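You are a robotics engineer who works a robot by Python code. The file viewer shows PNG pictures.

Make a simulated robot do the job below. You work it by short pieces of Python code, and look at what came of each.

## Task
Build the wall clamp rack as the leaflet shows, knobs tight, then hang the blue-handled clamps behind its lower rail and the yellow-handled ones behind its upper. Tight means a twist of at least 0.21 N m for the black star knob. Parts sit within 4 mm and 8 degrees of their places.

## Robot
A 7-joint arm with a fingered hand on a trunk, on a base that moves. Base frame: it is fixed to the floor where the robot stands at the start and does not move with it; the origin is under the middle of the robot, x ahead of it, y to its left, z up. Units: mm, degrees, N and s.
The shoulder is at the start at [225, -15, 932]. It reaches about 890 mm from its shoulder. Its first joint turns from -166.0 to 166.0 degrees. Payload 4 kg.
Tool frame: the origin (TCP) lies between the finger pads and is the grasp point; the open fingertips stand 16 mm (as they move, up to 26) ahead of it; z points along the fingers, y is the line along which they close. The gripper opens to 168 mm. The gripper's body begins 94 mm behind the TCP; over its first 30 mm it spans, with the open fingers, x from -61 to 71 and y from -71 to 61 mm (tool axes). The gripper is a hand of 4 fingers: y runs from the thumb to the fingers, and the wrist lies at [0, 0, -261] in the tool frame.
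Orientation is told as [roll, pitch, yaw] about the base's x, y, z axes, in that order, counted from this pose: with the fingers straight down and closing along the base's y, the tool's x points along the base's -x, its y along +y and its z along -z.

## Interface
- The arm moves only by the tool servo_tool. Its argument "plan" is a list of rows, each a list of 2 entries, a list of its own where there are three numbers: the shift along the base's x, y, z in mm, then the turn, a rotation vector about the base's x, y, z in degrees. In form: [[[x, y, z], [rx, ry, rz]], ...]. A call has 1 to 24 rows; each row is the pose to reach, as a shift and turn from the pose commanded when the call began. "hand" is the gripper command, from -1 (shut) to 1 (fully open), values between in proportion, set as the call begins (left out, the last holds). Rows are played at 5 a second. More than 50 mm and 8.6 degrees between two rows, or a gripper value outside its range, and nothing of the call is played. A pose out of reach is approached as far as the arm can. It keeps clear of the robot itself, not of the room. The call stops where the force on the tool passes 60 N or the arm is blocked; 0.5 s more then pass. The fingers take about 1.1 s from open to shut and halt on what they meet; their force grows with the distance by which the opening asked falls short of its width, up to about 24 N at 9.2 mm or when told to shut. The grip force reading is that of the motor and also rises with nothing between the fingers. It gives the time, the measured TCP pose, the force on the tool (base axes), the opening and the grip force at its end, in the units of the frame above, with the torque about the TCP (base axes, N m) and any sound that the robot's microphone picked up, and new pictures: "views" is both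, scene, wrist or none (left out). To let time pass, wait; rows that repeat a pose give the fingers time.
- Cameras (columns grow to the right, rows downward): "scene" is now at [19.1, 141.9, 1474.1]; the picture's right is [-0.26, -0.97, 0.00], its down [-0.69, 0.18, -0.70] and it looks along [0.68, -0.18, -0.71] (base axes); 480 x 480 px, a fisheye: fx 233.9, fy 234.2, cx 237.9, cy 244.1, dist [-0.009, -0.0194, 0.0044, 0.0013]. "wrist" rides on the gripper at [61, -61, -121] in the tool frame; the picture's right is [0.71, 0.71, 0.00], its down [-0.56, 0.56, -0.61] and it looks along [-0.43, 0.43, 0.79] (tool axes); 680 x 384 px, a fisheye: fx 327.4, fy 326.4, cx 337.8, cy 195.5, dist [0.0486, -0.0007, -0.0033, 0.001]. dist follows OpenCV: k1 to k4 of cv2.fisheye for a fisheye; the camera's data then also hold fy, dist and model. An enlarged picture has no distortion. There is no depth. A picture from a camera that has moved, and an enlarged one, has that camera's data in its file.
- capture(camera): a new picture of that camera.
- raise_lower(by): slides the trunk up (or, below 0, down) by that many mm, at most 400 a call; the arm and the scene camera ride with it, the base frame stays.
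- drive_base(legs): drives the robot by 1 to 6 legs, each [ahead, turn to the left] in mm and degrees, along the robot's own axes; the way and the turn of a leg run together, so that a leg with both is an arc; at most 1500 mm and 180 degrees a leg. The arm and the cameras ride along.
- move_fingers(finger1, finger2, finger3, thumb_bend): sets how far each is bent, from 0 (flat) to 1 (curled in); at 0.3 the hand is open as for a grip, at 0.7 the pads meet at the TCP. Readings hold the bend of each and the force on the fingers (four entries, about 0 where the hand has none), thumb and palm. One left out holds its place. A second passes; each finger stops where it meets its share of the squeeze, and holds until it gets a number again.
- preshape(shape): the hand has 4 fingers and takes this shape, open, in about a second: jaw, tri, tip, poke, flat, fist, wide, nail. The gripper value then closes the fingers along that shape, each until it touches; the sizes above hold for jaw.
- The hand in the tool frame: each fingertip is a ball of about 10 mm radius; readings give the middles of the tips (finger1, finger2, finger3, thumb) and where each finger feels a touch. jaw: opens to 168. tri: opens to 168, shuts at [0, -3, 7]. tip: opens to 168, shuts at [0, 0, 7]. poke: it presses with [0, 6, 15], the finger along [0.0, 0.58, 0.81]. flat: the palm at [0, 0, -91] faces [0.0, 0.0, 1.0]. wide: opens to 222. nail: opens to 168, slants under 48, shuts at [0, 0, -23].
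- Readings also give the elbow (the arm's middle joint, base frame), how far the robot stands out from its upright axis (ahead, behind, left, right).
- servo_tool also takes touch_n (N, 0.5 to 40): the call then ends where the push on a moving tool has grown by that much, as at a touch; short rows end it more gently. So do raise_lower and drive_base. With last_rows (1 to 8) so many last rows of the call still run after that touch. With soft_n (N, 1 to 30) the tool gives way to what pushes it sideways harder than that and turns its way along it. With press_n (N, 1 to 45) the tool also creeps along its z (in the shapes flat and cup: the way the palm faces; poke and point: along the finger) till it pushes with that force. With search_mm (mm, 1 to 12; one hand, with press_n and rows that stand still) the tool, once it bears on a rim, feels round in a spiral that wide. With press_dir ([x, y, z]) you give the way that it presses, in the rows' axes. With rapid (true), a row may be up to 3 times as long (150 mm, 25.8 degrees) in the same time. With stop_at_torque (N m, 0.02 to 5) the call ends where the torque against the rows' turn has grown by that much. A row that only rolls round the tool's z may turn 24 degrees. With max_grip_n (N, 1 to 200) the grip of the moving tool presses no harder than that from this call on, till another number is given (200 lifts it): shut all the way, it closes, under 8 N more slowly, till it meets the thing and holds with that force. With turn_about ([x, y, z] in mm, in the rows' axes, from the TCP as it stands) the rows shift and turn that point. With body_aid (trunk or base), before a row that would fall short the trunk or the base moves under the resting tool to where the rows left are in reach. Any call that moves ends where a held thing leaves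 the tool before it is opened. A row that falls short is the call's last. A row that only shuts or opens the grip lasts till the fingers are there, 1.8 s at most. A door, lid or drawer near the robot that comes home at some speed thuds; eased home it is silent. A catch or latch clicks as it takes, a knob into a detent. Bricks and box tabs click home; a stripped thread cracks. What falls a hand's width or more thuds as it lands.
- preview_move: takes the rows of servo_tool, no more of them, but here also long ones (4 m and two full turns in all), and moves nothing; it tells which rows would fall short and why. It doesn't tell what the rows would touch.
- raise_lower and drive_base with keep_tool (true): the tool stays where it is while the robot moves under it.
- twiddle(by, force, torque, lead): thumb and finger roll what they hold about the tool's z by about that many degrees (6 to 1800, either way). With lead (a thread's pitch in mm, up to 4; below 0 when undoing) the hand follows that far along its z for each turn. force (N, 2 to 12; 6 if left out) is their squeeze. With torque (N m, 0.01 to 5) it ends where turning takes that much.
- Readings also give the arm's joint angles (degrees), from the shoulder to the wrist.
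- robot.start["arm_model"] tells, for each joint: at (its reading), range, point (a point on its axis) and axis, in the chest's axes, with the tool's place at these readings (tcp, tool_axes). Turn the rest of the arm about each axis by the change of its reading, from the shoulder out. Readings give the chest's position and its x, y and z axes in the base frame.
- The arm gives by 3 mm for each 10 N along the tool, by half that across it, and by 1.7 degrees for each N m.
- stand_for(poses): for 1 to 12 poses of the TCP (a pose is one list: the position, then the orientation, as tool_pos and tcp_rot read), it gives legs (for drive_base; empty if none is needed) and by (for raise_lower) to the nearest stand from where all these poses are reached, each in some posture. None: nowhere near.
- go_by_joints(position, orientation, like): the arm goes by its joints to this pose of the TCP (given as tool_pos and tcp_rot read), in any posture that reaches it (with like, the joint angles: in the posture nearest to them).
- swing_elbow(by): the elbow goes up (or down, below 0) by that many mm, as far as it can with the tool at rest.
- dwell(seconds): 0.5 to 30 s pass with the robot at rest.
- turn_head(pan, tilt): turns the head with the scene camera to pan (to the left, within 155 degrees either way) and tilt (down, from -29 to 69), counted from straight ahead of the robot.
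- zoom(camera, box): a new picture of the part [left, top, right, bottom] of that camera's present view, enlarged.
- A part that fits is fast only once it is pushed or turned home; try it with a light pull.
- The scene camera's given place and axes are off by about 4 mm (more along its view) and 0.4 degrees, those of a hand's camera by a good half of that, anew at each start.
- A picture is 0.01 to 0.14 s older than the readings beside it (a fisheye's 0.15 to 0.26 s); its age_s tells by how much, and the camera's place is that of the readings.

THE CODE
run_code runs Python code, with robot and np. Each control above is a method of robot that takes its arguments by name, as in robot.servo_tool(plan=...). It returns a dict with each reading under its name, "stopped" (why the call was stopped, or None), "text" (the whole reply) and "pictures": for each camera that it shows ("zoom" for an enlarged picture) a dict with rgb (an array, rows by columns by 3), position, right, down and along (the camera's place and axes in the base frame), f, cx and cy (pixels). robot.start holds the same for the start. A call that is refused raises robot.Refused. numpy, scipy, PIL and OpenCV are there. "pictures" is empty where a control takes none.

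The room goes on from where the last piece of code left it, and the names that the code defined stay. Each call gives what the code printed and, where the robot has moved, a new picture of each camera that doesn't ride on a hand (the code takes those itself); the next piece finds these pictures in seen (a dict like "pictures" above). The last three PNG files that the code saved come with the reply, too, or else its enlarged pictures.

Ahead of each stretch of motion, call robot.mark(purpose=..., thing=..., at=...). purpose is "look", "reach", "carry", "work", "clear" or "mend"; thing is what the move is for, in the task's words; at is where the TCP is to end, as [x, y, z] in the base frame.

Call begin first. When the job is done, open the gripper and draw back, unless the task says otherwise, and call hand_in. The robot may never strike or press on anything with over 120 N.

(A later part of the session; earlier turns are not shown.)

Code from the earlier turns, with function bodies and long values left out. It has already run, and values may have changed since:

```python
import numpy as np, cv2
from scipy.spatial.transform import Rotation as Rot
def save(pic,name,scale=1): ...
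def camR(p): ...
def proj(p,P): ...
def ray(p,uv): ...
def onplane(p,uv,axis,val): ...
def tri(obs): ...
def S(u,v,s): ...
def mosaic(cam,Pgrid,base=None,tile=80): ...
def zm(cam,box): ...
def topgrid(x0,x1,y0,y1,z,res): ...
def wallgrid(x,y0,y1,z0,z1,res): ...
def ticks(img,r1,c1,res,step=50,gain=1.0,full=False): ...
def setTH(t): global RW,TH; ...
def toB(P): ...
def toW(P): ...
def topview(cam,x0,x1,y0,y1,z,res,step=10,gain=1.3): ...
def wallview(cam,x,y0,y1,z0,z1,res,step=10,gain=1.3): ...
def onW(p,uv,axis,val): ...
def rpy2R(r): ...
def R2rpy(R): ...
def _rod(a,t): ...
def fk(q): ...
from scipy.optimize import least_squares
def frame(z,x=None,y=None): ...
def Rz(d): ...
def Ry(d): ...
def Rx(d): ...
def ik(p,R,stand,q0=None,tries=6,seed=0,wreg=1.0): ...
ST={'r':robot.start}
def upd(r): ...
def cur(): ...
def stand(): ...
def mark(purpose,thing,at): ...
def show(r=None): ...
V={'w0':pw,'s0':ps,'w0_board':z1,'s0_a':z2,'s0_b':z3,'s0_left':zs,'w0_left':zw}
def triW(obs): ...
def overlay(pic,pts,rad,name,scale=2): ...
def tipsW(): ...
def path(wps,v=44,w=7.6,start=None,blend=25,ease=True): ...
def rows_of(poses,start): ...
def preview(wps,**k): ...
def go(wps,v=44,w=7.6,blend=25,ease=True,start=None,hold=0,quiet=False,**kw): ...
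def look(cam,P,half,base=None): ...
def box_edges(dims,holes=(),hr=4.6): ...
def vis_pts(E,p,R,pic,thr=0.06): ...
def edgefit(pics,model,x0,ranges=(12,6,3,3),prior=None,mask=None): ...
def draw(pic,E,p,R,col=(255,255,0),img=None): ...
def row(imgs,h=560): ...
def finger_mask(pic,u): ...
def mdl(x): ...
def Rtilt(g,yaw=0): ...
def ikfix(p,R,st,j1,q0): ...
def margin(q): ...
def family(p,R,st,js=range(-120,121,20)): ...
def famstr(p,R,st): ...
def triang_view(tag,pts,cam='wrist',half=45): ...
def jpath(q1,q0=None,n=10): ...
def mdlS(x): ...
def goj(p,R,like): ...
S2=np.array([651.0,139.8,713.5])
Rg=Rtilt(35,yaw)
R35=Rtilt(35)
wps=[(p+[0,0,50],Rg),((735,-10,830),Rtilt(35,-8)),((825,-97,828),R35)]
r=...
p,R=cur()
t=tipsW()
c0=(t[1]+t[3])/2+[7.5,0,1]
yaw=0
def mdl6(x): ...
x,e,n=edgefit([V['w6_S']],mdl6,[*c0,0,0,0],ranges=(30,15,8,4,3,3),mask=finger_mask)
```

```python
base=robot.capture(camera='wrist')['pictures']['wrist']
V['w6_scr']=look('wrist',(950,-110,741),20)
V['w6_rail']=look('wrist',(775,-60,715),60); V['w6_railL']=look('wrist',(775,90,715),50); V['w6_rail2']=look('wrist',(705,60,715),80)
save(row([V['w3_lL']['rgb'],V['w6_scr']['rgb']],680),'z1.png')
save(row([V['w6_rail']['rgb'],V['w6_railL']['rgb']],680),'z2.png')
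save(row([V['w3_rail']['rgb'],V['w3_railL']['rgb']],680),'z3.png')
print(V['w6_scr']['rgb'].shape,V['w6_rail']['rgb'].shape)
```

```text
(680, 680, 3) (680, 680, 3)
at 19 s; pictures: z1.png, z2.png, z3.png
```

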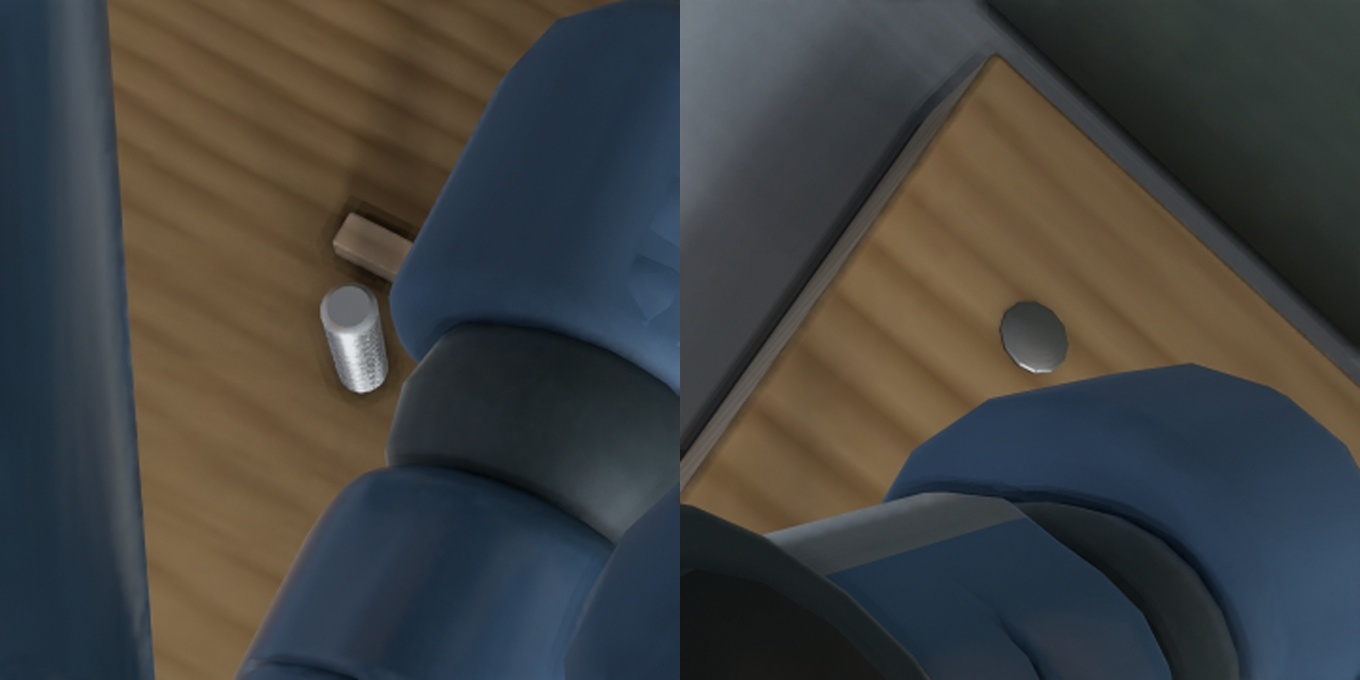

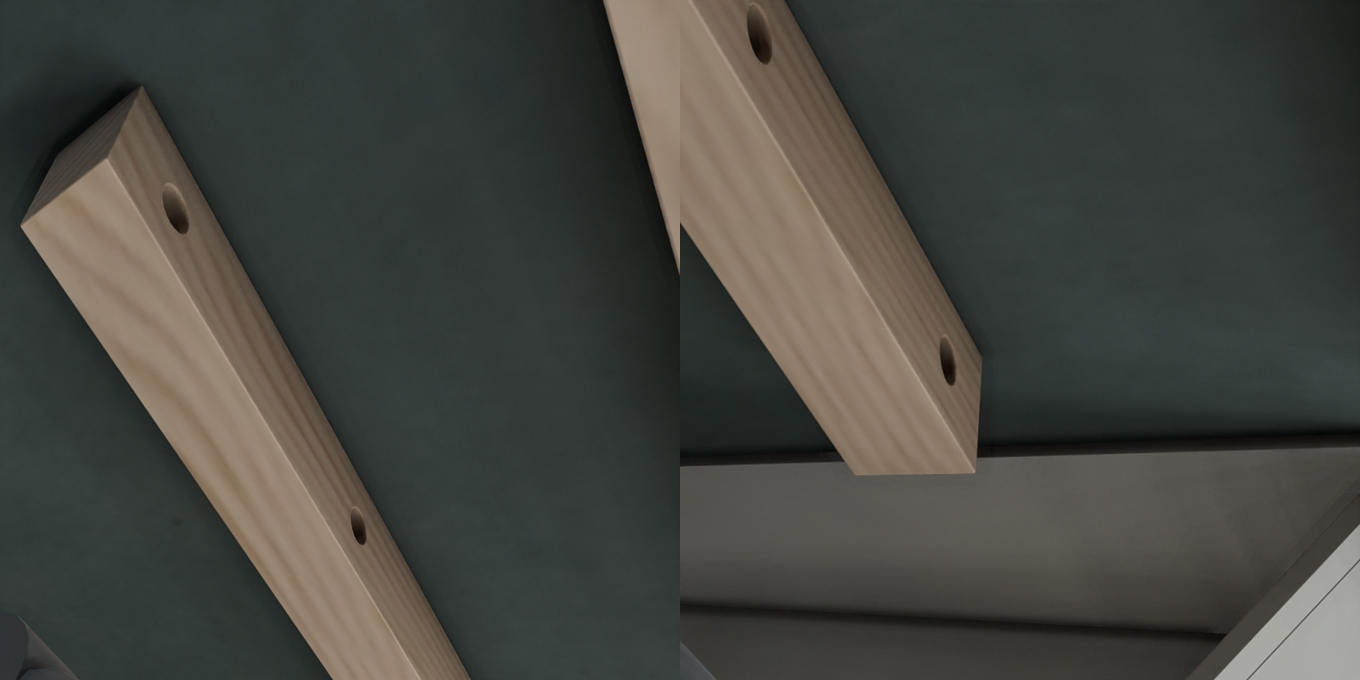

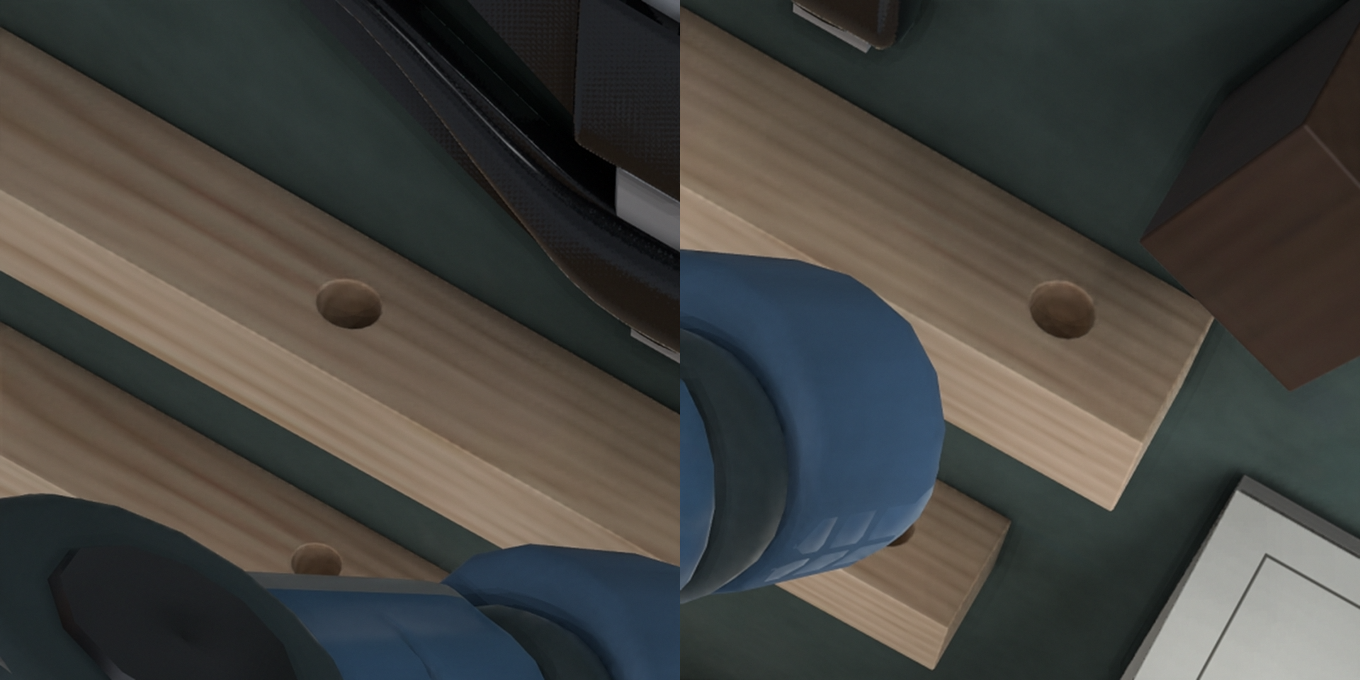

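```python
OBS=[]
def ob(view,key,name,u,v,s=1,sig=1.5): OBS.append((view,V[key],name,np.array(S(u,v,s)),sig))
for n,u,v in [('uR',381,438),('uM',630,500),('scMR',602,225),('scTR',246,576)]: ob('w0','w0_board',n,u,v,1.3)
for n,u,v in [('uR',34,242),('uM',403,381),('scMR',409,87),('scTL',613,613)]: ob('w1','w1_board',n,u,v,1.3)
ob('w2','w2_lR','lR',389,225); ob('w2','w2_lR','scBR',549,263); ob('w2','w2_lR','lRb',358,485,sig=3)
ob('w3','w3_lL','lL',349,305); ob('w3','w3_lL','lLb',363,369,sig=3)
ob('w6','w6_scr','scBR',354,337)
for n,u,v in [('lL',257,722),('lR',777,626),('scBL',217,768),('scBR',763,666)]: ob('s1','s1_board',n,u,v,2,1)
k=680/480
for n,u,v in [('uL',172,408),('uM',383,368),('uR',595,353),('scTL',106,258),('scTR',589,204),('scML',168,612),('scMR',579,550)]: ob('s3','s3_up',n,u,v,k,1)
for n,u,v in [('lL',146,392),('lM',389,325),('scBL',108,436)]: ob('s6','s6_low',n,u,v,k,1)
ob('s0','s0_a','scMR',637,418,2,1)
# back rail B: holes and corners ; front rail A
for n,u,v in [('BhR',175,208),('BhM',358,526),('BtfR',107,158),('BtbR',21,225),('BbfR',142,86)]: ob('w6','w6_rail',n,u,v)
for n,u,v in [('BhM',79,33),('BhL',268,360),('BtfL',296,473),('BtbL',175,475),('BbfL',302,357)]: ob('w6','w6_railL',n,u,v)
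for n,u,v in [('AhM',348,303)]: ob('w3','w3_rail',n,u,v)
for n,u,v in [('AhL',382,310),('AtfL',460,441),('AtbL',432,511),('AbfL',533,317),('BtfL',268,627),('BtbL',253,669),('BbfL',330,522)]: ob('w3','w3_railL',n,u,v)
for n,u,v in [('BhL',256,91),('BtfL',285,122),('BtbL',260,154),('BbfL',295,107),('AtfL',411,33),('AtbL',387,66),('AbfL',420,17)]: ob('w1','w1_leaf',n,u,v,1.5)
for n,u,v in [('BhL',631,770),('BhM',767,742),('BhR',899,716),('AhL',626,880),('AhM',770,845),('AhR',909,813)]: ob('s1','s1_hand',n,u,v,2,1)
for n,u,v in [('BhM',504,649),('BhR',804,564),('AhM',527,859),('AhR',842,761)]: ob('s0','s0_b',n,u,v,2,1)
for view,key,c in [('w1','S2_w1',(653,138.8,715)),('w2','w2_S2',(651.4,139.9,715)),('w3','w3_S2',(650,139.7,713.9)),('w4','w4_S2',(649.8,140.5,714.6)),('s1','S2_s1',(657.6,145.7,714.2))]:
    OBS.append((view,V[key],'S2',proj(V[key],toB(c)),1.5))
src10=r'''
PN=['X0','Y0','Z0','dyaw','pitch','H','Lo','Lm','ys','zb','zm','zt','ZT','Ax','Ay','Aa','Bx','By','Ba','RL','RT','RH','S2x','S2y']
P0=[950,-2,821,0,95,297,65,52,110,-80,150,335,702,712,22,0,792,3,0,230,20,28,651,140]
def feat(d,n):
    if n=='S2': return np.array([d['S2x'],d['S2y'],d['ZT']+14])
    if n[0] in 'AB':
        sy={'L':1,'M':0,'R':-1}[n[-1]]
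        if n[1]=='h': l=[-d['RT']/2,sy*d['pitch'],d['RH']/2]
        else: l=[(-1 if n[2]=='f' else 1)*(d['RT']/2-.2),sy*(d['RL']/2-.2),d['RH']-.2 if n[1]=='t' else .2]
        return np.array([d[n[0]+'x'],d[n[0]+'y'],d['ZT']])+Rz(d[n[0]+'a'])@l
    if n[:2]=='sc': l=[-.6,{'L':1,'R':-1}[n[3]]*d['ys'],d['z'+n[2].lower()]]
    else: l=[0 if n[-1]=='b' else -(d['Lm'] if n[1]=='M' else d['Lo']),{'L':1,'M':0,'R':-1}[n[1]]*d['pitch'],d['H'] if n[0]=='u' else 0]
    return np.array([d['X0'],d['Y0'],d['Z0']])+Rz(d['dyaw'])@l
def adj(pic,c):
    """apply a mount correction c=(dx,dy,dz,rx,ry,rz) in the camera's own axes"""
    Rc=camR(pic); q=dict(pic); q['position']=pic['position']+Rc.T@c[:3]
    Rn=Rot.from_rotvec(c[3:],degrees=True).as_matrix().T@Rc
    q['right'],q['down'],q['along']=Rn; return q
def bundle(extra=None):
    views=sorted(set(o[0] for o in OBS)); n0=len(PN)
    def res(x):
        d=dict(zip(PN,x)); r=[]
        for view,pic,name,uv,sig in OBS:
            c=x[n0:n0+6] if view[0]=='w' else x[n0+6:n0+12]; i=n0+12+6*views.index(view)
            r.append((proj(adj(pic,c+x[i:i+6]),toB(feat(d,name)))-uv)/sig)
        r.append(x[n0:n0+12]/np.array([1.5,1.5,2.5,.2,.2,.2,3,3,5,.35,.35,.35]))
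        r.append(x[n0+12:]/np.tile([.4,.4,.4,.08,.08,.08],len(views)))
        r.append((x[:n0]-P0)/30)
        if extra: r.append(extra(d,x[n0:n0+6]))
        return np.concatenate(r)
    o=least_squares(res,np.r_[P0,np.zeros(12+6*len(views))],loss='soft_l1')
    sd=np.sqrt(np.diag(np.linalg.inv(o.jac.T@o.jac)))
    print(' '.join('%s=%.2f(%.1f)'%(n,v,s) for n,v,s in zip(PN,o.x,sd)))
    print('wrist',np.round(o.x[n0:n0+6],2).tolist(),np.round(sd[n0:n0+6],2).tolist(),'scene',np.round(o.x[n0+6:n0+12],2).tolist())
    e=o.fun[:2*len(OBS)].reshape(-1,2); print('worst',[(OBS[i][0],OBS[i][2],round(float(np.linalg.norm(e[i])),1)) for i in np.argsort(-np.linalg.norm(e,axis=1))[:6]])
    for j,v in enumerate(views): 
        if abs(o.x[n0+12+6*j:n0+15+6*j]).max()>0.6: print(v,np.round(o.x[n0+12+6*j:n0+18+6*j],2).tolist())
    return dict(zip(PN,o.x)),o.x[n0:n0+6],o.x[n0+6:n0+12]
'''
open('h.py','a').write(src10); exec(src10)
D,CW,CS=bundle()
print(feat(D,'lR'))
x,e,n=edgefit([adj(V['w6_S'],CW)],mdl6,[*c0,0,0,0],ranges=(30,15,8,4,3,3),mask=finger_mask); print(x,e,n,c0)
```

```text
X0=943.67(1.7) Y0=2.18(1.7) Z0=819.16(1.3) dyaw=0.17(0.2) pitch=95.09(0.3) H=296.02(0.9) Lo=62.47(0.7) Lm=50.44(1.0) ys=109.88(0.3) zb=-79.14(0.6) zm=151.70(1.0) zt=336.42(1.0) ZT=699.29(1.3) Ax=706.93(1.7) Ay=19.86(1.7) Aa=0.39(0.2) Bx=788.51(1.7) By=1.75(1.6) Ba=-0.46(0.1) RL=229.69(0.6) RT=19.93(0.2) RH=27.59(0.3) S2x=649.72(1.7) S2y=142.39(1.6)
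wrist [2.18, 0.08, 3.16, 0.18, 0.18, -0.01] [1.7, 1.36, 1.82, 0.09, 0.11, 0.09] scene [1.55, 0.1, -8.2, -0.27, 0.32, -0.05]
worst [('w1', 'BtfL', 3.5), ('w3', 'AbfL', 2.8), ('w1', 'AtfL', 2.2), ('w3', 'AtbL', 1.7), ('w3', 'S2', 1.5), ('w6', 'BbfL', 1.5)]
[881.5 -93.1 819.2]
[838.8 -89.1 818.6   1.6  -0.5   0.9] 0.39984191408369574 98 [839.2 -93.  820.4]
at 19 s; pictures: none, as the robot has not moved
```

```python
HELD=[(V['w6_S'],np.array([837.9,-92.1,821.3]),(t[1]+t[3])/2,cur()[1][:,1])]
def moved(pic,c,P):
    q=adj(pic,c); return toW(q['position']+camR(q).T@(camR(pic)@(toB(P)-pic['position'])))
def extra(d,c):
    r=[(moved(pic,c,P)-m)@ax/0.5 for pic,P,m,ax in HELD]
    return np.array(r+[(d['ZT']-701.3)/1.2,(d['pitch']-95)/0.1,(d['RL']-230)/.2,(d['RH']-28)/.2])
D,CW,CS=bundle(extra)
x,e,n=edgefit([adj(V['w6_S'],CW)],mdl6,[*c0,0,0,0],ranges=(30,15,8,4,3,3),mask=finger_mask); print(x,e,n,c0)
print(feat(D,'lR'),feat(D,'lR')-x[:3])
im=np.clip(V['w6_lR']['rgb']*1.0,0,255).astype('u1').copy(); pic=adj(V['w6_lR'],CW)
for dx in np.arange(0,62,4):
    for a in np.linspace(0,6.28,24):
        u=proj(pic,toB(feat(D,'lR')+[dx,(3 if dx==0 else 4)*np.cos(a),(3 if dx==0 else 4)*np.sin(a)])); 
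        if dx in (0,4,28,56): cv2.circle(im,(int(u[0]),int(u[1])),1,(255,0,0),-1)
save(im[280:520,150:480],'z1.png',3)
```

```text
X0=942.87(1.7) Y0=-1.00(1.0) Z0=820.21(1.2) dyaw=0.11(0.2) pitch=95.05(0.1) H=295.69(0.7) Lo=62.61(0.7) Lm=50.58(1.0) ys=109.87(0.3) zb=-79.44(0.6) zm=151.24(0.9) zt=335.99(0.8) ZT=700.06(1.1) Ax=705.72(1.4) Ay=16.73(0.9) Aa=0.34(0.2) Bx=787.48(1.5) By=-1.41(0.9) Ba=-0.42(0.2) RL=229.95(0.2) RT=19.91(0.2) RH=27.88(0.2) S2x=648.82(1.4) S2y=139.39(0.9)
wrist [-0.53, -0.8, 0.69, 0.23, 0.24, 0.04] [1.02, 1.13, 1.22, 0.09, 0.11, 0.09] scene [4.05, -0.17, -8.9, -0.25, 0.37, -0.03]
worst [('w1', 'BtfL', 3.5), ('w3', 'AbfL', 3.2), ('w1', 'AtfL', 2.1), ('w3', 'S2', 2.0), ('w3', 'AtfL', 1.8), ('w3', 'AtbL', 1.6)]
[838.2 -92.6 819.8   1.6  -0.4   0.9] 0.43023568544050866 97 [839.2 -93.  820.4]
[880.4 -96.2 820.2] [42.3 -3.6  0.4]
at 19 s; pictures: z1.png
```

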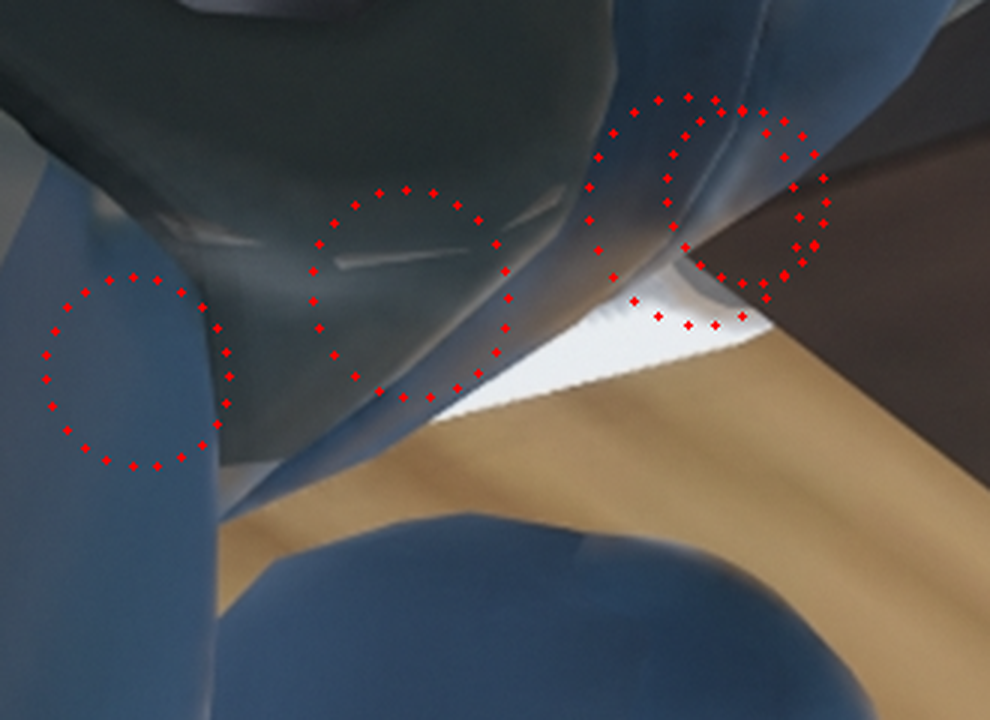

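```python
def grab(po,Ro):
    p,R=cur(); return R.T@(np.array(po)-p), R.T@Ro
def toolfor(G,po,Ro):
    R=Ro@G[1].T; return np.array(po,float)-R@G[0], R
def objnow(G):
    p,R=cur(); return p+R@G[0], R@G[1]
_,po,Ro=mdl6(x); G=grab(po,Ro)
tip=feat(D,'lR')+[0,0.1,0.5]; I3=Rz(0.1)
a1=toolfor(G,tip+[-16-5,0,0],I3); a2=toolfor(G,tip+[-16+16,0,0],I3)
mark('carry','spacer',a2[0])
r=go([a1],v=15,hold=1)
print(objnow(G)[0]-tip)
r=go([a2],v=4,ease=False,touch_n=3.0); print(objnow(G)[0]-tip+[16,0,0])
z=look('wrist',objnow(G)[0]+[10,0,0],45); save(z,'z1.png')
```

```text
t 20.2 stop: None | W [845.4 -99.8 828.8] z [ 0.573 -0.026 -0.819] x [-0.819 -0.003 -0.574] | F [0.2 0.2 0.3] T [-0.03  0.01  0.  ]
   w 56.5 gf 5.6 bend [1.0, 0.62, 0.55, 0.7] ff [0.0, 5.6, 0.0, 0.1, 5.6, 0.0] q [ 52. -62.  25. 114.   7.   7. -83.]
   tips [[-24.1, 0.3, -52.4], [-0.8, 25.2, 10.7], [-40.5, 0.3, 7.2], [-0.1, -17.2, 12.6]]
    {'touch': [None, [0.2, 18.1, 11.1], None, [-0.7, -9.8, 13.6]], "joints allow a turn about the tool's z of": [260.0, -90.0]}
   err [-0.5  0.3 -0.9] deg [0.2 0.  0.1]
[-21.5   0.3  -0.9]
t 21.7 stop: None | W [ 867.1 -100.4  829.5] z [ 0.573 -0.026 -0.819] x [-0.819 -0.003 -0.574] | F [-0.3 -0.1 -0.5] T [ 0.02 -0.    0.03]
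   w 56.5 gf 5.8 bend [1.0, 0.62, 0.55, 0.7] ff [0.0, 5.6, 0.1, 0.0, 5.7, 0.0] q [ 51. -60.  28. 109.   7.   9. -84.]
   tips [[-24.1, 0.3, -52.4], [-0.8, 25.2, 10.7], [-40.5, 0.3, 7.2], [-0.1, -17.2, 12.6]]
    {'touch': [None, [-0.8, 18.4, 11.7], None, [0.2, -10.4, 12.8]], "joints allow a turn about the tool's z of": [260.0, -80.0]}
   err [ 0.3 -0.3 -0.2] deg [0.2 0.  0.1]
[16.2 -0.3 -0.2]
at 22 s; pictures: scene, z1.png
```

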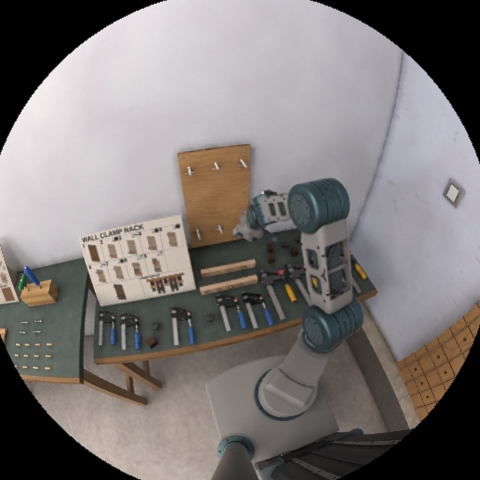

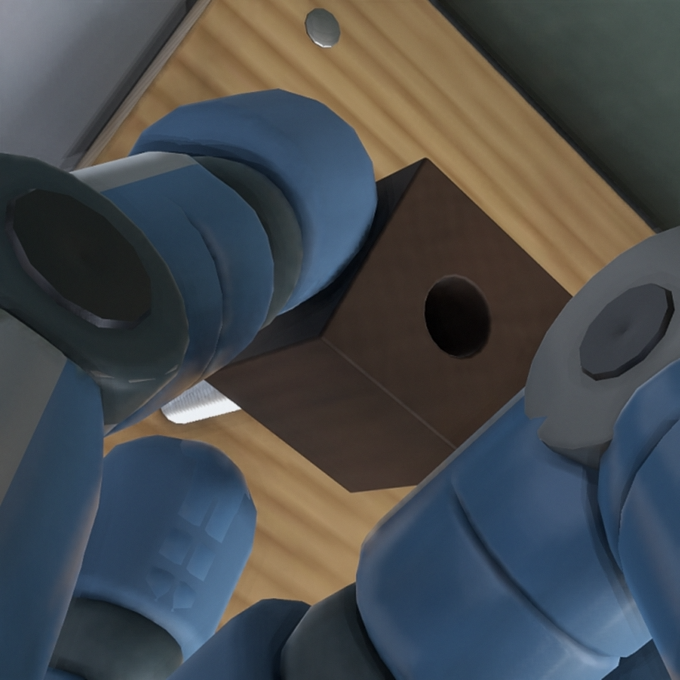

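```python
def pinch_pt():
    t=np.array(ST['r']['fingertips']); return (t[1]+t[3])/2
def pivot_in(gap_now,dg=31,end_gap=3,**kw):
    p,R=cur(); l=pinch_pt(); c=p+R@l; ax=R[:,1]; L=gap_now-end_gap; wps=[]
    for s in np.linspace(0,1,9)[1:]:
        a=dg*np.clip((s*L-6)/(L-10),0,1)
        Rn=Rot.from_rotvec(-ax*a,degrees=True).as_matrix()@R
        wps.append((c+[s*L,0,0]-Rn@l,Rn))
    return wps
wps=pivot_in(46.4); print(wps[-1][1][:,2]); preview(wps,v=8,w=5,blend=0)
r=go(wps,v=8,w=5,blend=0,touch_n=6.0)
p,R=cur(); print(p+R@pinch_pt())
z=look('wrist',p+R@pinch_pt()+[8,0,0],45); save(z,'z1.png')
```

```text
[ 0.9 -0.  -0.4]
9 rows; every row is in reach
fingertips at the last pose, as now bent (base frame): [[875.0, 22.0, 868.0], [919.0, 51.0, 820.0], [935.0, 29.0, 859.0], [926.0, 10.0, 820.0]]
t 24.0 stop: None | W [907.1 -99.2 824.8] z [ 0.912 -0.028 -0.409] x [-0.41  -0.016 -0.912] | F [ 1.  -0.8 -1.4] T [-0.01  0.03  0.  ]
   w 56.0 gf 4.0 bend [1.0, 0.62, 0.55, 0.7] ff [0.1, 4.4, 0.0, 0.0, 4.3, 0.0] q [ 57. -71.  43. 116.  20. -42. -72.]
   tips [[-24.1, 0.3, -52.4], [0.2, 23.3, 10.6], [-40.5, 0.3, 7.2], [0.1, -15.5, 13.2]]
    {'touch': [None, [0.6, 17.6, 10.9], None, [-0.2, -10.1, 12.4]], "joints allow a turn about the tool's z of": [240.0, -100.0]}
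   err [0.3 1.3 0.3] deg [-0.2  0.2 -0.4]
[917.9 -95.7 819.7]
at 24 s; pictures: scene, z1.png
```

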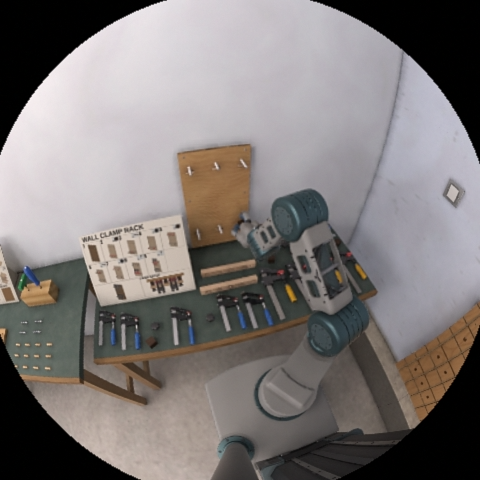

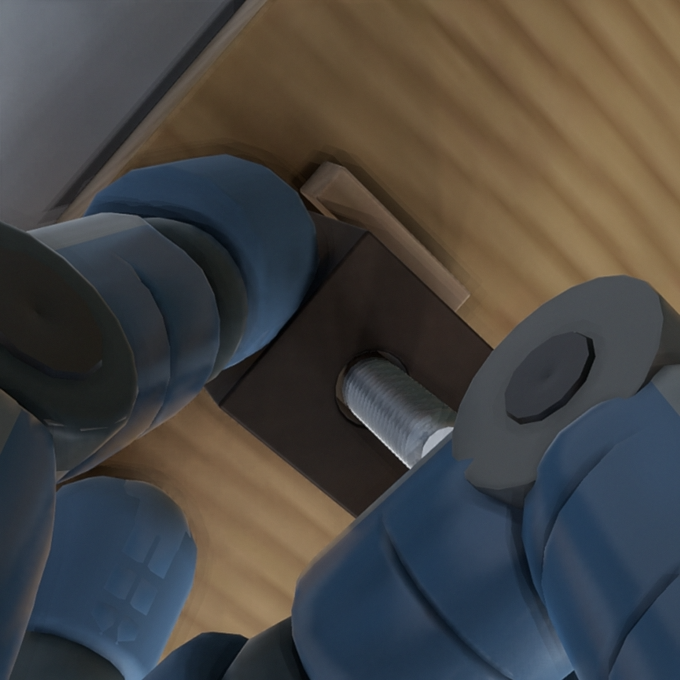

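```python
p,R=cur()
mark('work','spacer',p+[4,0,0])
r=go([(p+[8,0,0],R)],v=2,ease=False,touch_n=3.0)
z=look('wrist',feat(D,'lR')+[46,0,0],45); V['w7_S']=z
x,e,n=edgefit([adj(z,CW)],mdl6,[926,-96,820,0,0,0],ranges=(25,12,6,3,3),mask=finger_mask); print(x,e,n)
save(draw(adj(z,CW),*mdl6(x)),'z1.png')
```

```text
t 25.4 stop: stopped in row 4: the force on the tool changed by as much as was asked; the commanded pose now lies on the row's line, as far along as the tool got | W [ 911.5 -100.5  824.9] z [ 0.912 -0.03  -0.409] x [-0.41  -0.016 -0.912] | F [-3.1 -0.8  0.4] T [-0.02 -0.02 -0.01]
   w 56.4 gf 7.4 bend [1.0, 0.62, 0.55, 0.7] ff [0.1, 6.2, 1.2, 0.0, 6.6, 0.0] q [ 56. -70.  43. 115.  19. -41. -73.]
   tips [[-24.1, 0.3, -52.4], [-0.1, 24.7, 10.5], [-40.5, 0.3, 7.2], [-0.2, -13.4, 14.1]]
    {'touch': [None, [-0.2, 18.7, 11.1], [-43.2, 6.0, 17.8], [0.0, -8.0, 12.5]], "joints allow a turn about the tool's z of": [300.0, -100.0], 'stopped in row 4': "the force on the tool changed by as much as was asked; the commanded pose now lies on the row's line, as far along as the tool got"}
   err [-3.5 -1.3  0.1] deg [-0.  -0.  -0.1]
[928.1 -95.2 821.4  -0.4   1.    3.1] 0.4655512917266157 62
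at 25 s; pictures: scene, z1.png
```

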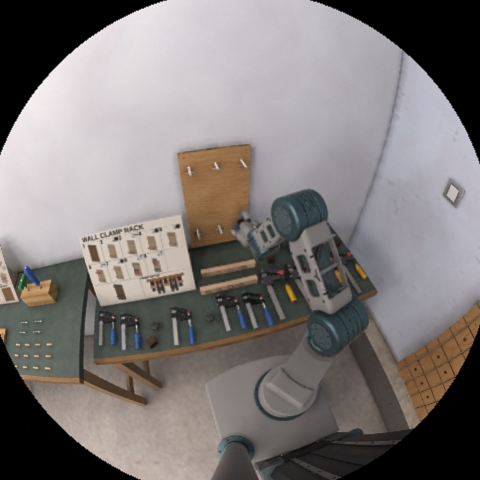

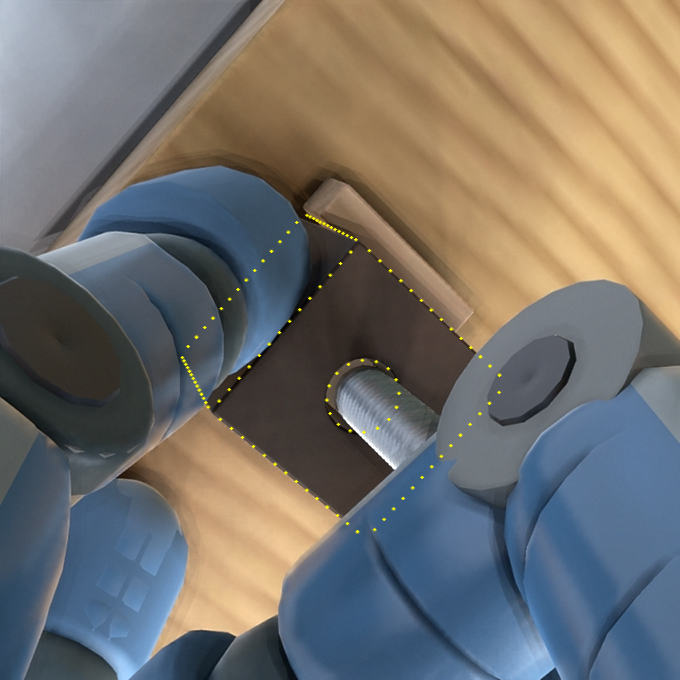

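```python
mark('clear','spacer',cur()[0]+[-60,0,10])
r=upd(robot.move_fingers(finger2=0.565,thumb_bend=0.565)); show()
V['w8']=robot.capture(camera='wrist')['pictures']['wrist']
ZT=701
def rect(pic,x0,x1,y0,y1,z,res,step=20,gain=1.6):
    G=toB(topgrid(x0,x1,y0,y1,z,res)); q=proj(pic,G)
    return ticks(cv2.remap(pic['rgb'],q[...,0].astype('f4'),q[...,1].astype('f4'),cv2.INTER_CUBIC),x1,y1,res,step,gain)
a=rect(adj(V['s3_right'],CS),720,940,-590,-230,729,0.4); b=rect(adj(V['w3_S3'],CW),720,940,-260,-130,729,0.4)
save(np.hstack([b,a]),'m1.png'); save(V['w8'],'w.png',1.2)
```

```text
t 26.7 stop: None | W [910.4 -99.8 824.1] z [ 0.913 -0.028 -0.407] x [-0.408 -0.016 -0.913] | F [-1.9 -0.5 -1. ] T [ 0.05 -0.05  0.  ]
   w 65.4 gf 1.1 bend [1.0, 0.57, 0.55, 0.61] ff [0.0, 0.0, 1.9, 0.1, 0.0, 0.1] q [ 56. -70.  43. 115.  19. -41. -73.]
   tips [[-24.1, 0.3, -52.4], [-0.2, 36.0, 10.3], [-40.5, 0.3, 7.2], [0.6, -42.1, 12.8]]
    {'mean force': [-1.6, -0.75, -0.14], 'touch': [None, None, [-43.3, 5.9, 17.2], None]}
at 27 s; pictures: scene, m1.png, w.png
```

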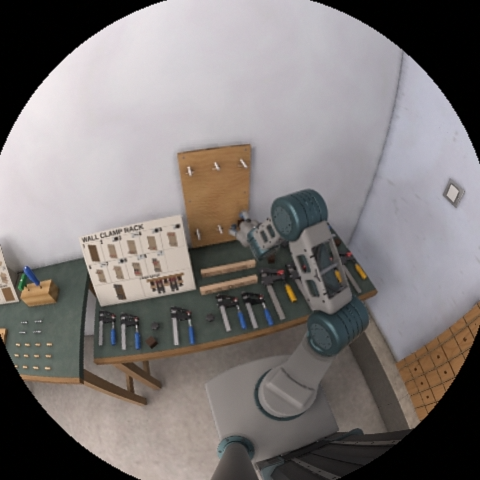

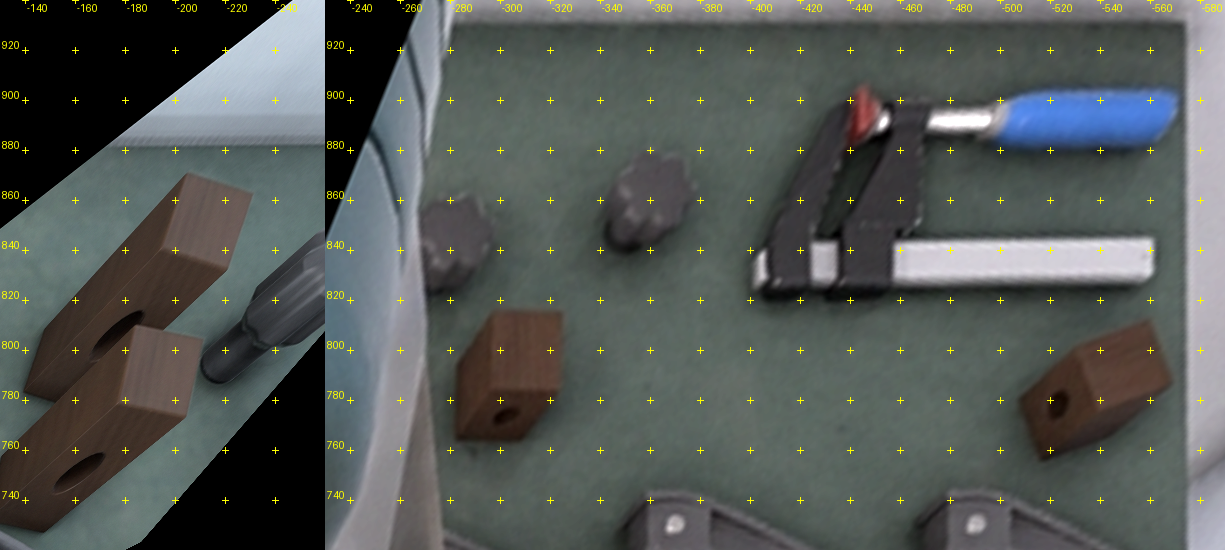

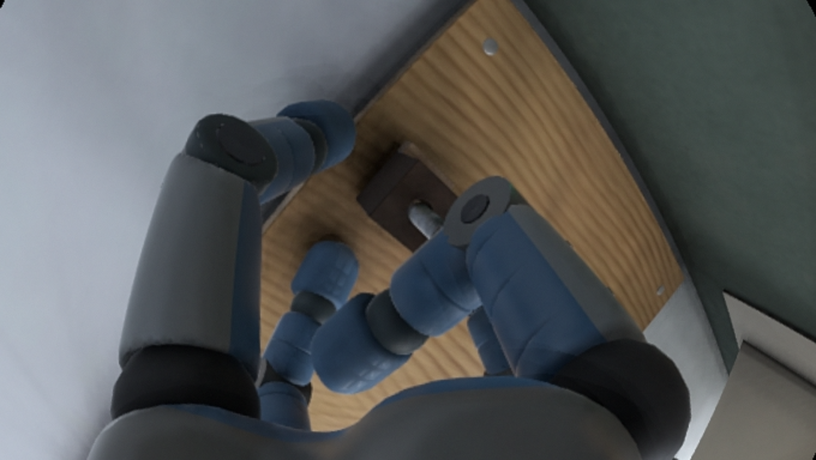

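```python
V['w8_BL']=look('wrist',(945,109,741),20); V['w8_BR']=look('wrist',(945,-111,741),20)
def sp_pose(c,yaw,g,dz=0,back=7):
    R=Rtilt(g,yaw); P=np.array([c[0],c[1],ZT+14+dz])+Rz(yaw)@[-back,0,0]
    return P-10*R[:,2],R
def fit_table_spacer(c,yaw,half=40):
    z=adj(look('wrist',(c[0],c[1],ZT+14),half),CW)
    f=lambda y:(box_edges((31.7,27.7,27.7),[0],4.8),np.array([y[0],y[1],y[3]]),Rz(y[2]))
    best=None
    for dx,dy in [(0,0),(3,0),(-3,0),(0,3),(0,-3)]:
        x,e,n=edgefit([z],f,[c[0]+dx,c[1]+dy,yaw,ZT+14],ranges=(30,15,8,4,3),mask=finger_mask,prior=lambda y:[(y[3]-ZT-14)*3])
        if best is None or e/n<best[1]/best[2]: best=(x,e,n)
    print('spacer',best); return best[0],draw(z,*f(best[0]))
Tg,Rg=sp_pose((792,-195),-9,28); p,R=cur()
wps=[(p+[-55,0,3],R),(Tg+[-10,0,75],Rg)]
preview(wps+[(Tg,Rg)])
mark('reach','spacer',wps[-1][0])
r=go(wps,hold=1)
xs,im=fit_table_spacer((792,-195),-9); save(row([im,robot.capture(camera='wrist')['pictures']['wrist']['rgb'],V['w8_BL']['rgb'],V['w8_BR']['rgb']],340),'z1.png')
```

```text
10 rows; every row is in reach
fingertips at the last pose, as now bent (base frame): [[798.0, -84.0, 782.0], [806.0, -49.0, 716.0], [841.0, -85.0, 738.0], [806.0, -127.0, 713.0]]
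t 28.7 stop: None | W [ 771.4 -193.4  799.9] z [ 0.466 -0.07  -0.882] x [-0.871  0.138 -0.471] | F [ 1.1  0.4 -0.6] T [-0.01 -0.04  0.  ]
   w 59.3 gf 0.1 bend [1.0, 0.56, 0.55, 0.56] ff [0.0, 0.0, 0.0, 0.0, 0.1, 0.0] q [ 62. -60.  23. 121.   3.   8. -84.]
   tips [[-24.1, 0.3, -52.4], [-0.1, 38.4, 7.2], [-40.5, 0.3, 7.2], [-0.4, -39.1, 6.6]]
    {"joints allow a turn about the tool's z of": [270.0, -90.0]}
   err [ 1.  -0.2  1.1] deg [ 0.2 -0.1  0.1]
spacer (array([ 792.4, -193.6,  -11.6,  713.7]), 0.47910810825528727, 143)
at 29 s; pictures: scene, z1.png
```

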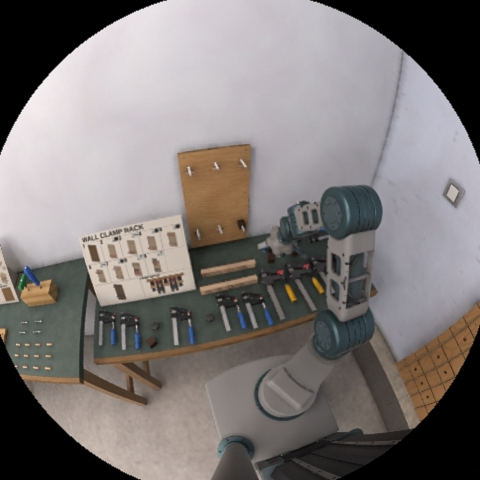

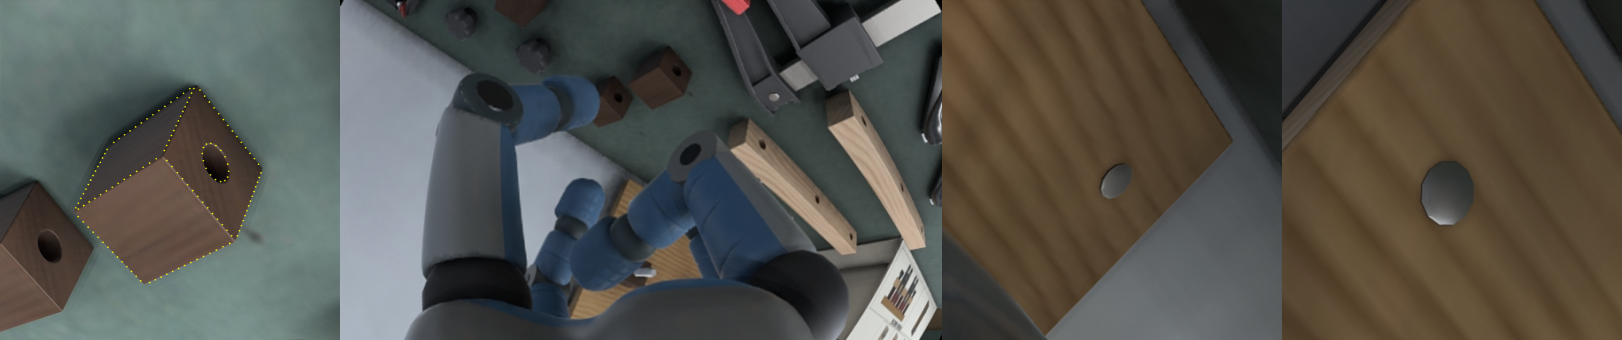

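```python
def circ_edges(r,n=24):
    a=np.linspace(0,2*np.pi,n,endpoint=False)
    return [(np.c_[0*a,r*np.cos(a),r*np.sin(a)],np.c_[0*a,-np.sin(a),np.cos(a)],[np.array([-1.,0,0])])]
def add_circle(view,pic,name,r,uv=None,rs=(14,6,3,3)):
    P=feat(D,name); q=adj(pic,CW if view[0]=='w' else CS)
    c=onW(q,uv,0,P[0]) if uv is not None else P
    f=lambda y:(circ_edges(y[2]),np.array([P[0],y[0],y[1]]),np.eye(3))
    x,e,n=edgefit([q],f,[c[1],c[2],r],ranges=rs,prior=lambda y:[(y[2]-r)*10]); print(name,x.round(2).tolist(),'model',P,round(e,2),n)
    OBS.append((view,pic,name,proj(q,toB([P[0],x[0],x[1]])),1.5))
add_circle('w8',V['w8_BL'],'scBL',4,(348,362)); add_circle('w8',V['w8_BR'],'scBR',4,(330,386))
def extra(d,c):
    r=[(moved(pic,c,P)-m)@ax/0.5 for pic,P,m,ax in HELD]
    return np.array(r+[(d['ZT']-701.3)/1.2,(d['pitch']-95)/0.1,(d['RL']-230)/.2,(d['RH']-28)/.2,(d['X0']-945.0)/0.8])
D,CW,CS=bundle(extra)
V['w9_Y1']=look('wrist',(715,-150,713),75); V['w9_Y1b']=look('wrist',(690,-128,713),40)
save(row([V['w9_Y1']['rgb'],V['w9_Y1b']['rgb']],680),'z1.png')
xs,im=fit_table_spacer(xs[:2],xs[2])
```

```text
scBL [108.79, 740.99, 3.94] model [942.1 108.9 740.8] 0.06 25
scBR [-111.01, 741.58, 3.93] model [ 942.5 -110.9  740.8] 0.58 25
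X0=943.93(1.0) Y0=-0.76(1.0) Z0=820.64(0.9) dyaw=0.24(0.2) pitch=95.06(0.1) H=295.57(0.7) Lo=62.74(0.6) Lm=50.71(1.0) ys=110.00(0.2) zb=-79.39(0.6) zm=151.07(0.9) zt=335.93(0.8) ZT=700.35(0.9) Ax=706.55(1.1) Ay=16.80(0.9) Aa=0.38(0.2) Bx=788.38(1.1) By=-1.32(0.9) Ba=-0.43(0.1) RL=229.95(0.2) RT=19.90(0.2) RH=27.90(0.2) S2x=649.65(1.1) S2y=139.44(1.0)
wrist [-0.61, -0.48, 0.95, 0.2, 0.19, -0.0] [0.96, 0.93, 0.92, 0.09, 0.09, 0.08] scene [4.56, -0.31, -8.86, -0.21, 0.32, -0.07]
worst [('w1', 'BtfL', 3.5), ('w3', 'AbfL', 3.2), ('w3', 'S2', 2.4), ('w1', 'AtfL', 2.1), ('w3', 'AtfL', 1.9), ('w3', 'AtbL', 1.6)]
w3 [-0.09, 0.13, 0.8, -0.0, 0.02, 0.07]
spacer (array([ 793.1, -193.5,  -11.8,  713.7]), 0.4401688703041112, 143)
at 29 s; pictures: z1.png
```

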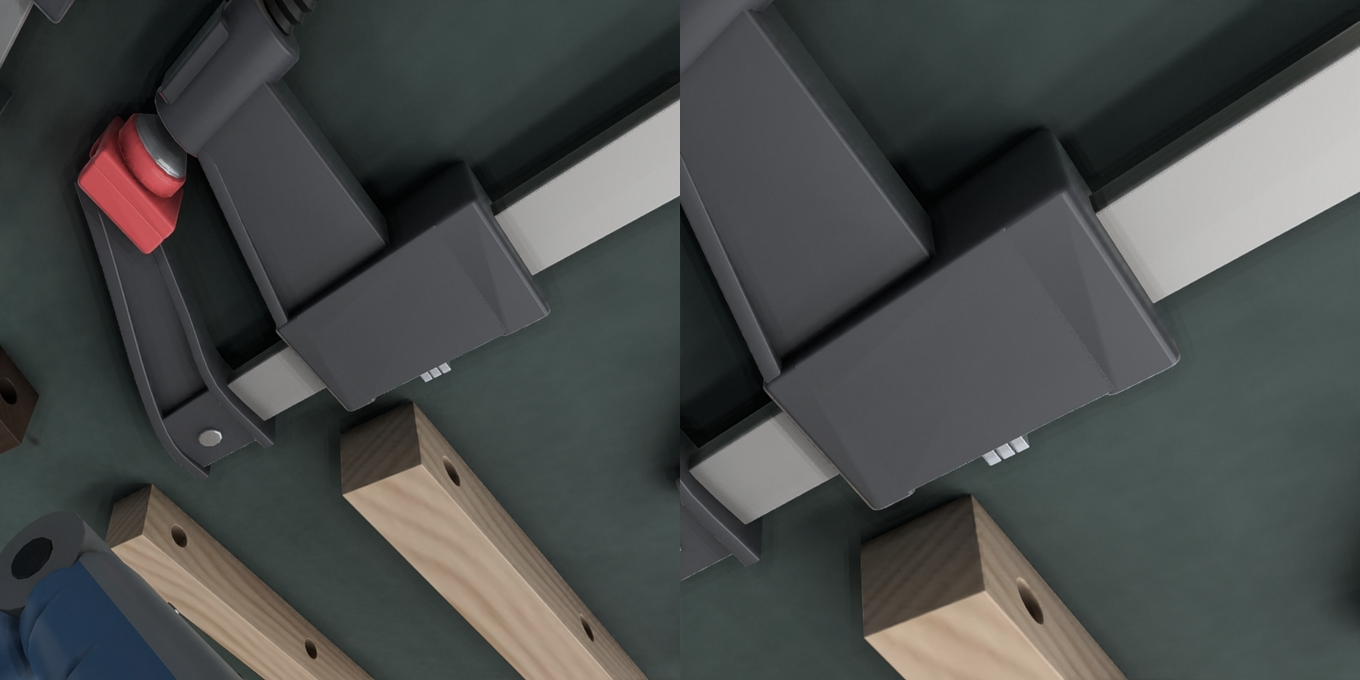

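```python
def mdl6(x): return box_edges((31.7,27.7,27.7),[0],4.8),np.array(x[:3]),Rot.from_rotvec(x[3:6],degrees=True).as_matrix()
def fit_held(Rguess=np.eye(3),back=7.5):
    t=tipsW(); c0=(t[1]+t[3])/2+Rguess@[back,0,-1]
    z=adj(look('wrist',c0,40),CW); rv=Rot.from_matrix(Rguess).as_rotvec(degrees=True); best=None
    for d in [(0,0,0),(2,0,0),(-2,0,0),(0,0,2),(0,0,-2)]:
        x,e,n=edgefit([z],mdl6,[*(c0+d),*rv],ranges=(30,15,8,4,3,3),mask=finger_mask)
        if best is None or e/n<best[1]/best[2]: best=(x,e,n)
    print('held',best,'rel pinch',best[0][:3]-(t[1]+t[3])/2)
    return grab(*mdl6(best[0])[1:]),draw(z,*mdl6(best[0]))
def pick_spacer(xs,g,Rg=None,dz=1.5):
    Tg,R_=sp_pose(xs[:2],xs[2],g,dz)
    if Rg is not None: Tg=Tg+10*R_[:,2]-10*Rg[:,2]; R_=Rg
    mark('reach','spacer',Tg)
    r=go([(Tg,R_)],v=32,hold=1,quiet=True); print('at',cur()[0]-Tg,toW(r['contact_force']))
    r=upd(robot.move_fingers(finger2=0.72,thumb_bend=0.72)); show()
    return r
r=pick_spacer(xs,28)
ok=min(r['finger forces'][1],r['finger forces'][4])>2
if ok:
    p,R=cur(); tip=feat(D,'lM')
    wps=[(p+[0,0,55],R),((tip[0]-62,tip[1]-4,tip[2]+9),Rtilt(28))]
    mark('carry','spacer',wps[-1][0]); r=go(wps,hold=2)
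    G,im=fit_held(); save(im,'z1.png')
```

```text
at [-0.9 -0.3 -0.1] [-0.4 -0.   0.1]
t 31.4 stop: None | W [ 780.7 -191.5  725.8] z [ 0.46  -0.096 -0.883] x [-0.865  0.178 -0.469] | F [-0.5 -2.1  3.8] T [ 0.04 -0.02 -0.03]
   w 48.9 gf 10.7 bend [1.0, 0.58, 0.55, 0.7] ff [0.1, 8.9, 0.1, 0.0, 11.8, 0.1] q [ 59. -58.  36. 119.   5.  -3. -80.]
   tips [[-24.1, 0.3, -52.4], [-0.4, 33.2, 13.3], [-40.5, 0.3, 7.2], [-0.4, -9.1, 6.9]]
    {'mean force': [-0.21, 0.16, 0.72], 'touch': [None, [-0.7, 25.8, 11.2], None, [0.2, -2.2, 8.3]]}
t 33.4 stop: None | W [832.4  -5.9 828.2] z [ 0.465 -0.005 -0.885] x [-0.885  0.003 -0.465] | F [0.  0.1 0. ] T [ 0.02  0.04 -0.02]
   w 42.5 gf 13.0 bend [1.0, 0.54, 0.55, 0.77] ff [0.0, 12.6, 0.1, 0.0, 12.5, 0.0] q [ 42. -64.  24. 110.  11.  19. -74.]
   tips [[-24.1, 0.3, -52.4], [0.5, 40.1, 14.5], [-40.5, 0.3, 7.2], [0.0, 1.3, 0.2]]
    {'mean force': [-0.29, 0.42, 0.27], 'touch': [None, [0.3, 36.9, 2.5], None, [-0.1, 7.3, 3.4]], "joints allow a turn about the tool's z of": [250.0, -90.0]}
   err [ 1.2 -0.9 -1.4] deg [-0.2  0.3 -0.3]
held (array([835.5,  11.7, 826.3,  11.4,  11.6,   5. ]), 0.5363157729608119, 21) rel pinch [-0.2 -3.1  4.8]
at 33 s; pictures: scene, z1.png
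```

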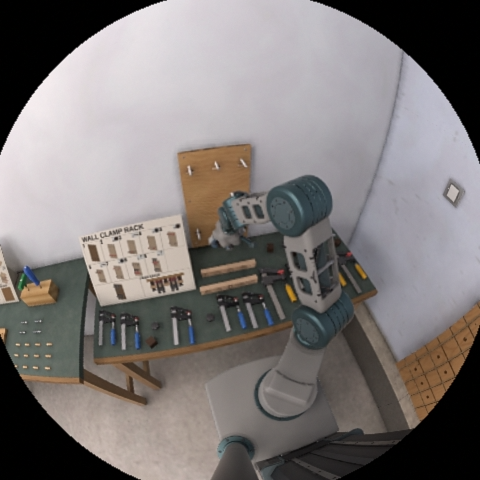

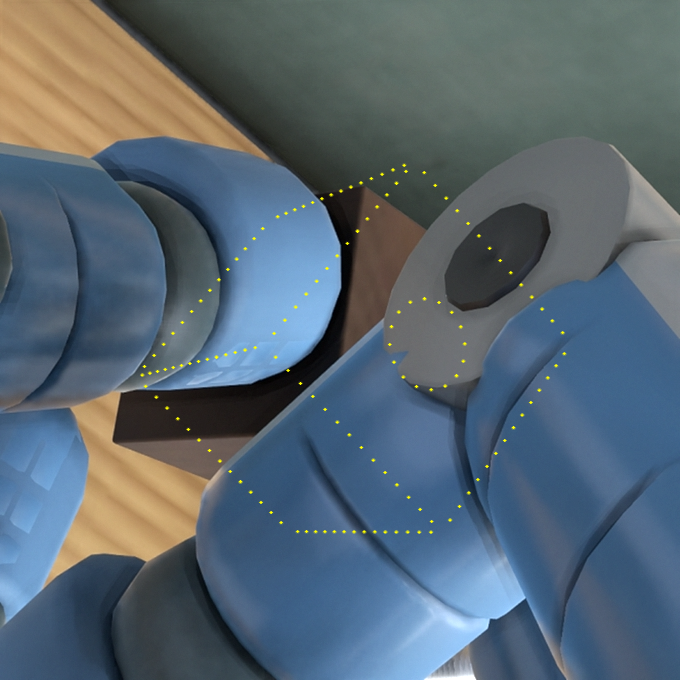

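```python
t=tipsW(); z=adj(look('wrist',(t[1]+t[3])/2+[7.5,0,-1],40),CW); zz=z
hx,hy,hz=15.85,13.85,13.85
def lineres(pic,A,B,uv):
    a,b=proj(pic,toB(A)),proj(pic,toB(B)); d=(b-a)/np.linalg.norm(b-a); return (np.array(uv)-a)@[-d[1],d[0]]
def res(x):
    _,p,R=mdl6(x); c=lambda a,b,cc:p+R@[a*hx,b*hy,cc*hz]
    r=list(proj(z,toB(c(-1,-1,-1)))-[363,185])+list(proj(z,toB(c(1,-1,1)))-[113,440])
    r+=[lineres(z,c(1,-1,1),c(1,-1,-1),(120,393)),lineres(z,c(1,-1,1),c(1,1,1),(218,478)),lineres(z,c(1,-1,1),c(-1,-1,1),(240,437)),
        lineres(z,c(-1,-1,-1),c(1,-1,-1),(318,193)),lineres(z,c(-1,-1,-1),c(-1,1,-1),(420,228)),lineres(z,c(-1,-1,-1),c(-1,-1,1),(345,340))]
    return r
o=least_squares(res,[842,14,821,0,0,0]); print(o.x,np.round(o.fun,1))
x,e,n=edgefit([z],mdl6,o.x,ranges=(4,3),mask=finger_mask); print(x,e,n)
p,R=cur(); _,po,Ro=mdl6(o.x)
for tch in (ST['r']['touch'][1],ST['r']['touch'][3]): print('touch in spacer frame',Ro.T@(p+R@tch-po))
s=adj(look('scene',po,50),CS)
save(row([draw(z,*mdl6(o.x)),draw(s,*mdl6(o.x))],680),'z1.png')
```

```text
[844.7  11.5 823.1 -19.8   2.1 -14.9] [-0.4  1.1 -0.5  0.6  0.  -0.   1.1  0.5  1.4  0.2]
[843.2  11.2 824.2 -18.2   2.2 -13.2] 0.20482827917064075 45
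touch in spacer frame [-15.8  14.    8. ]
touch in spacer frame [ -7.6 -12.5  -2.2]
at 33 s; pictures: z1.png
```

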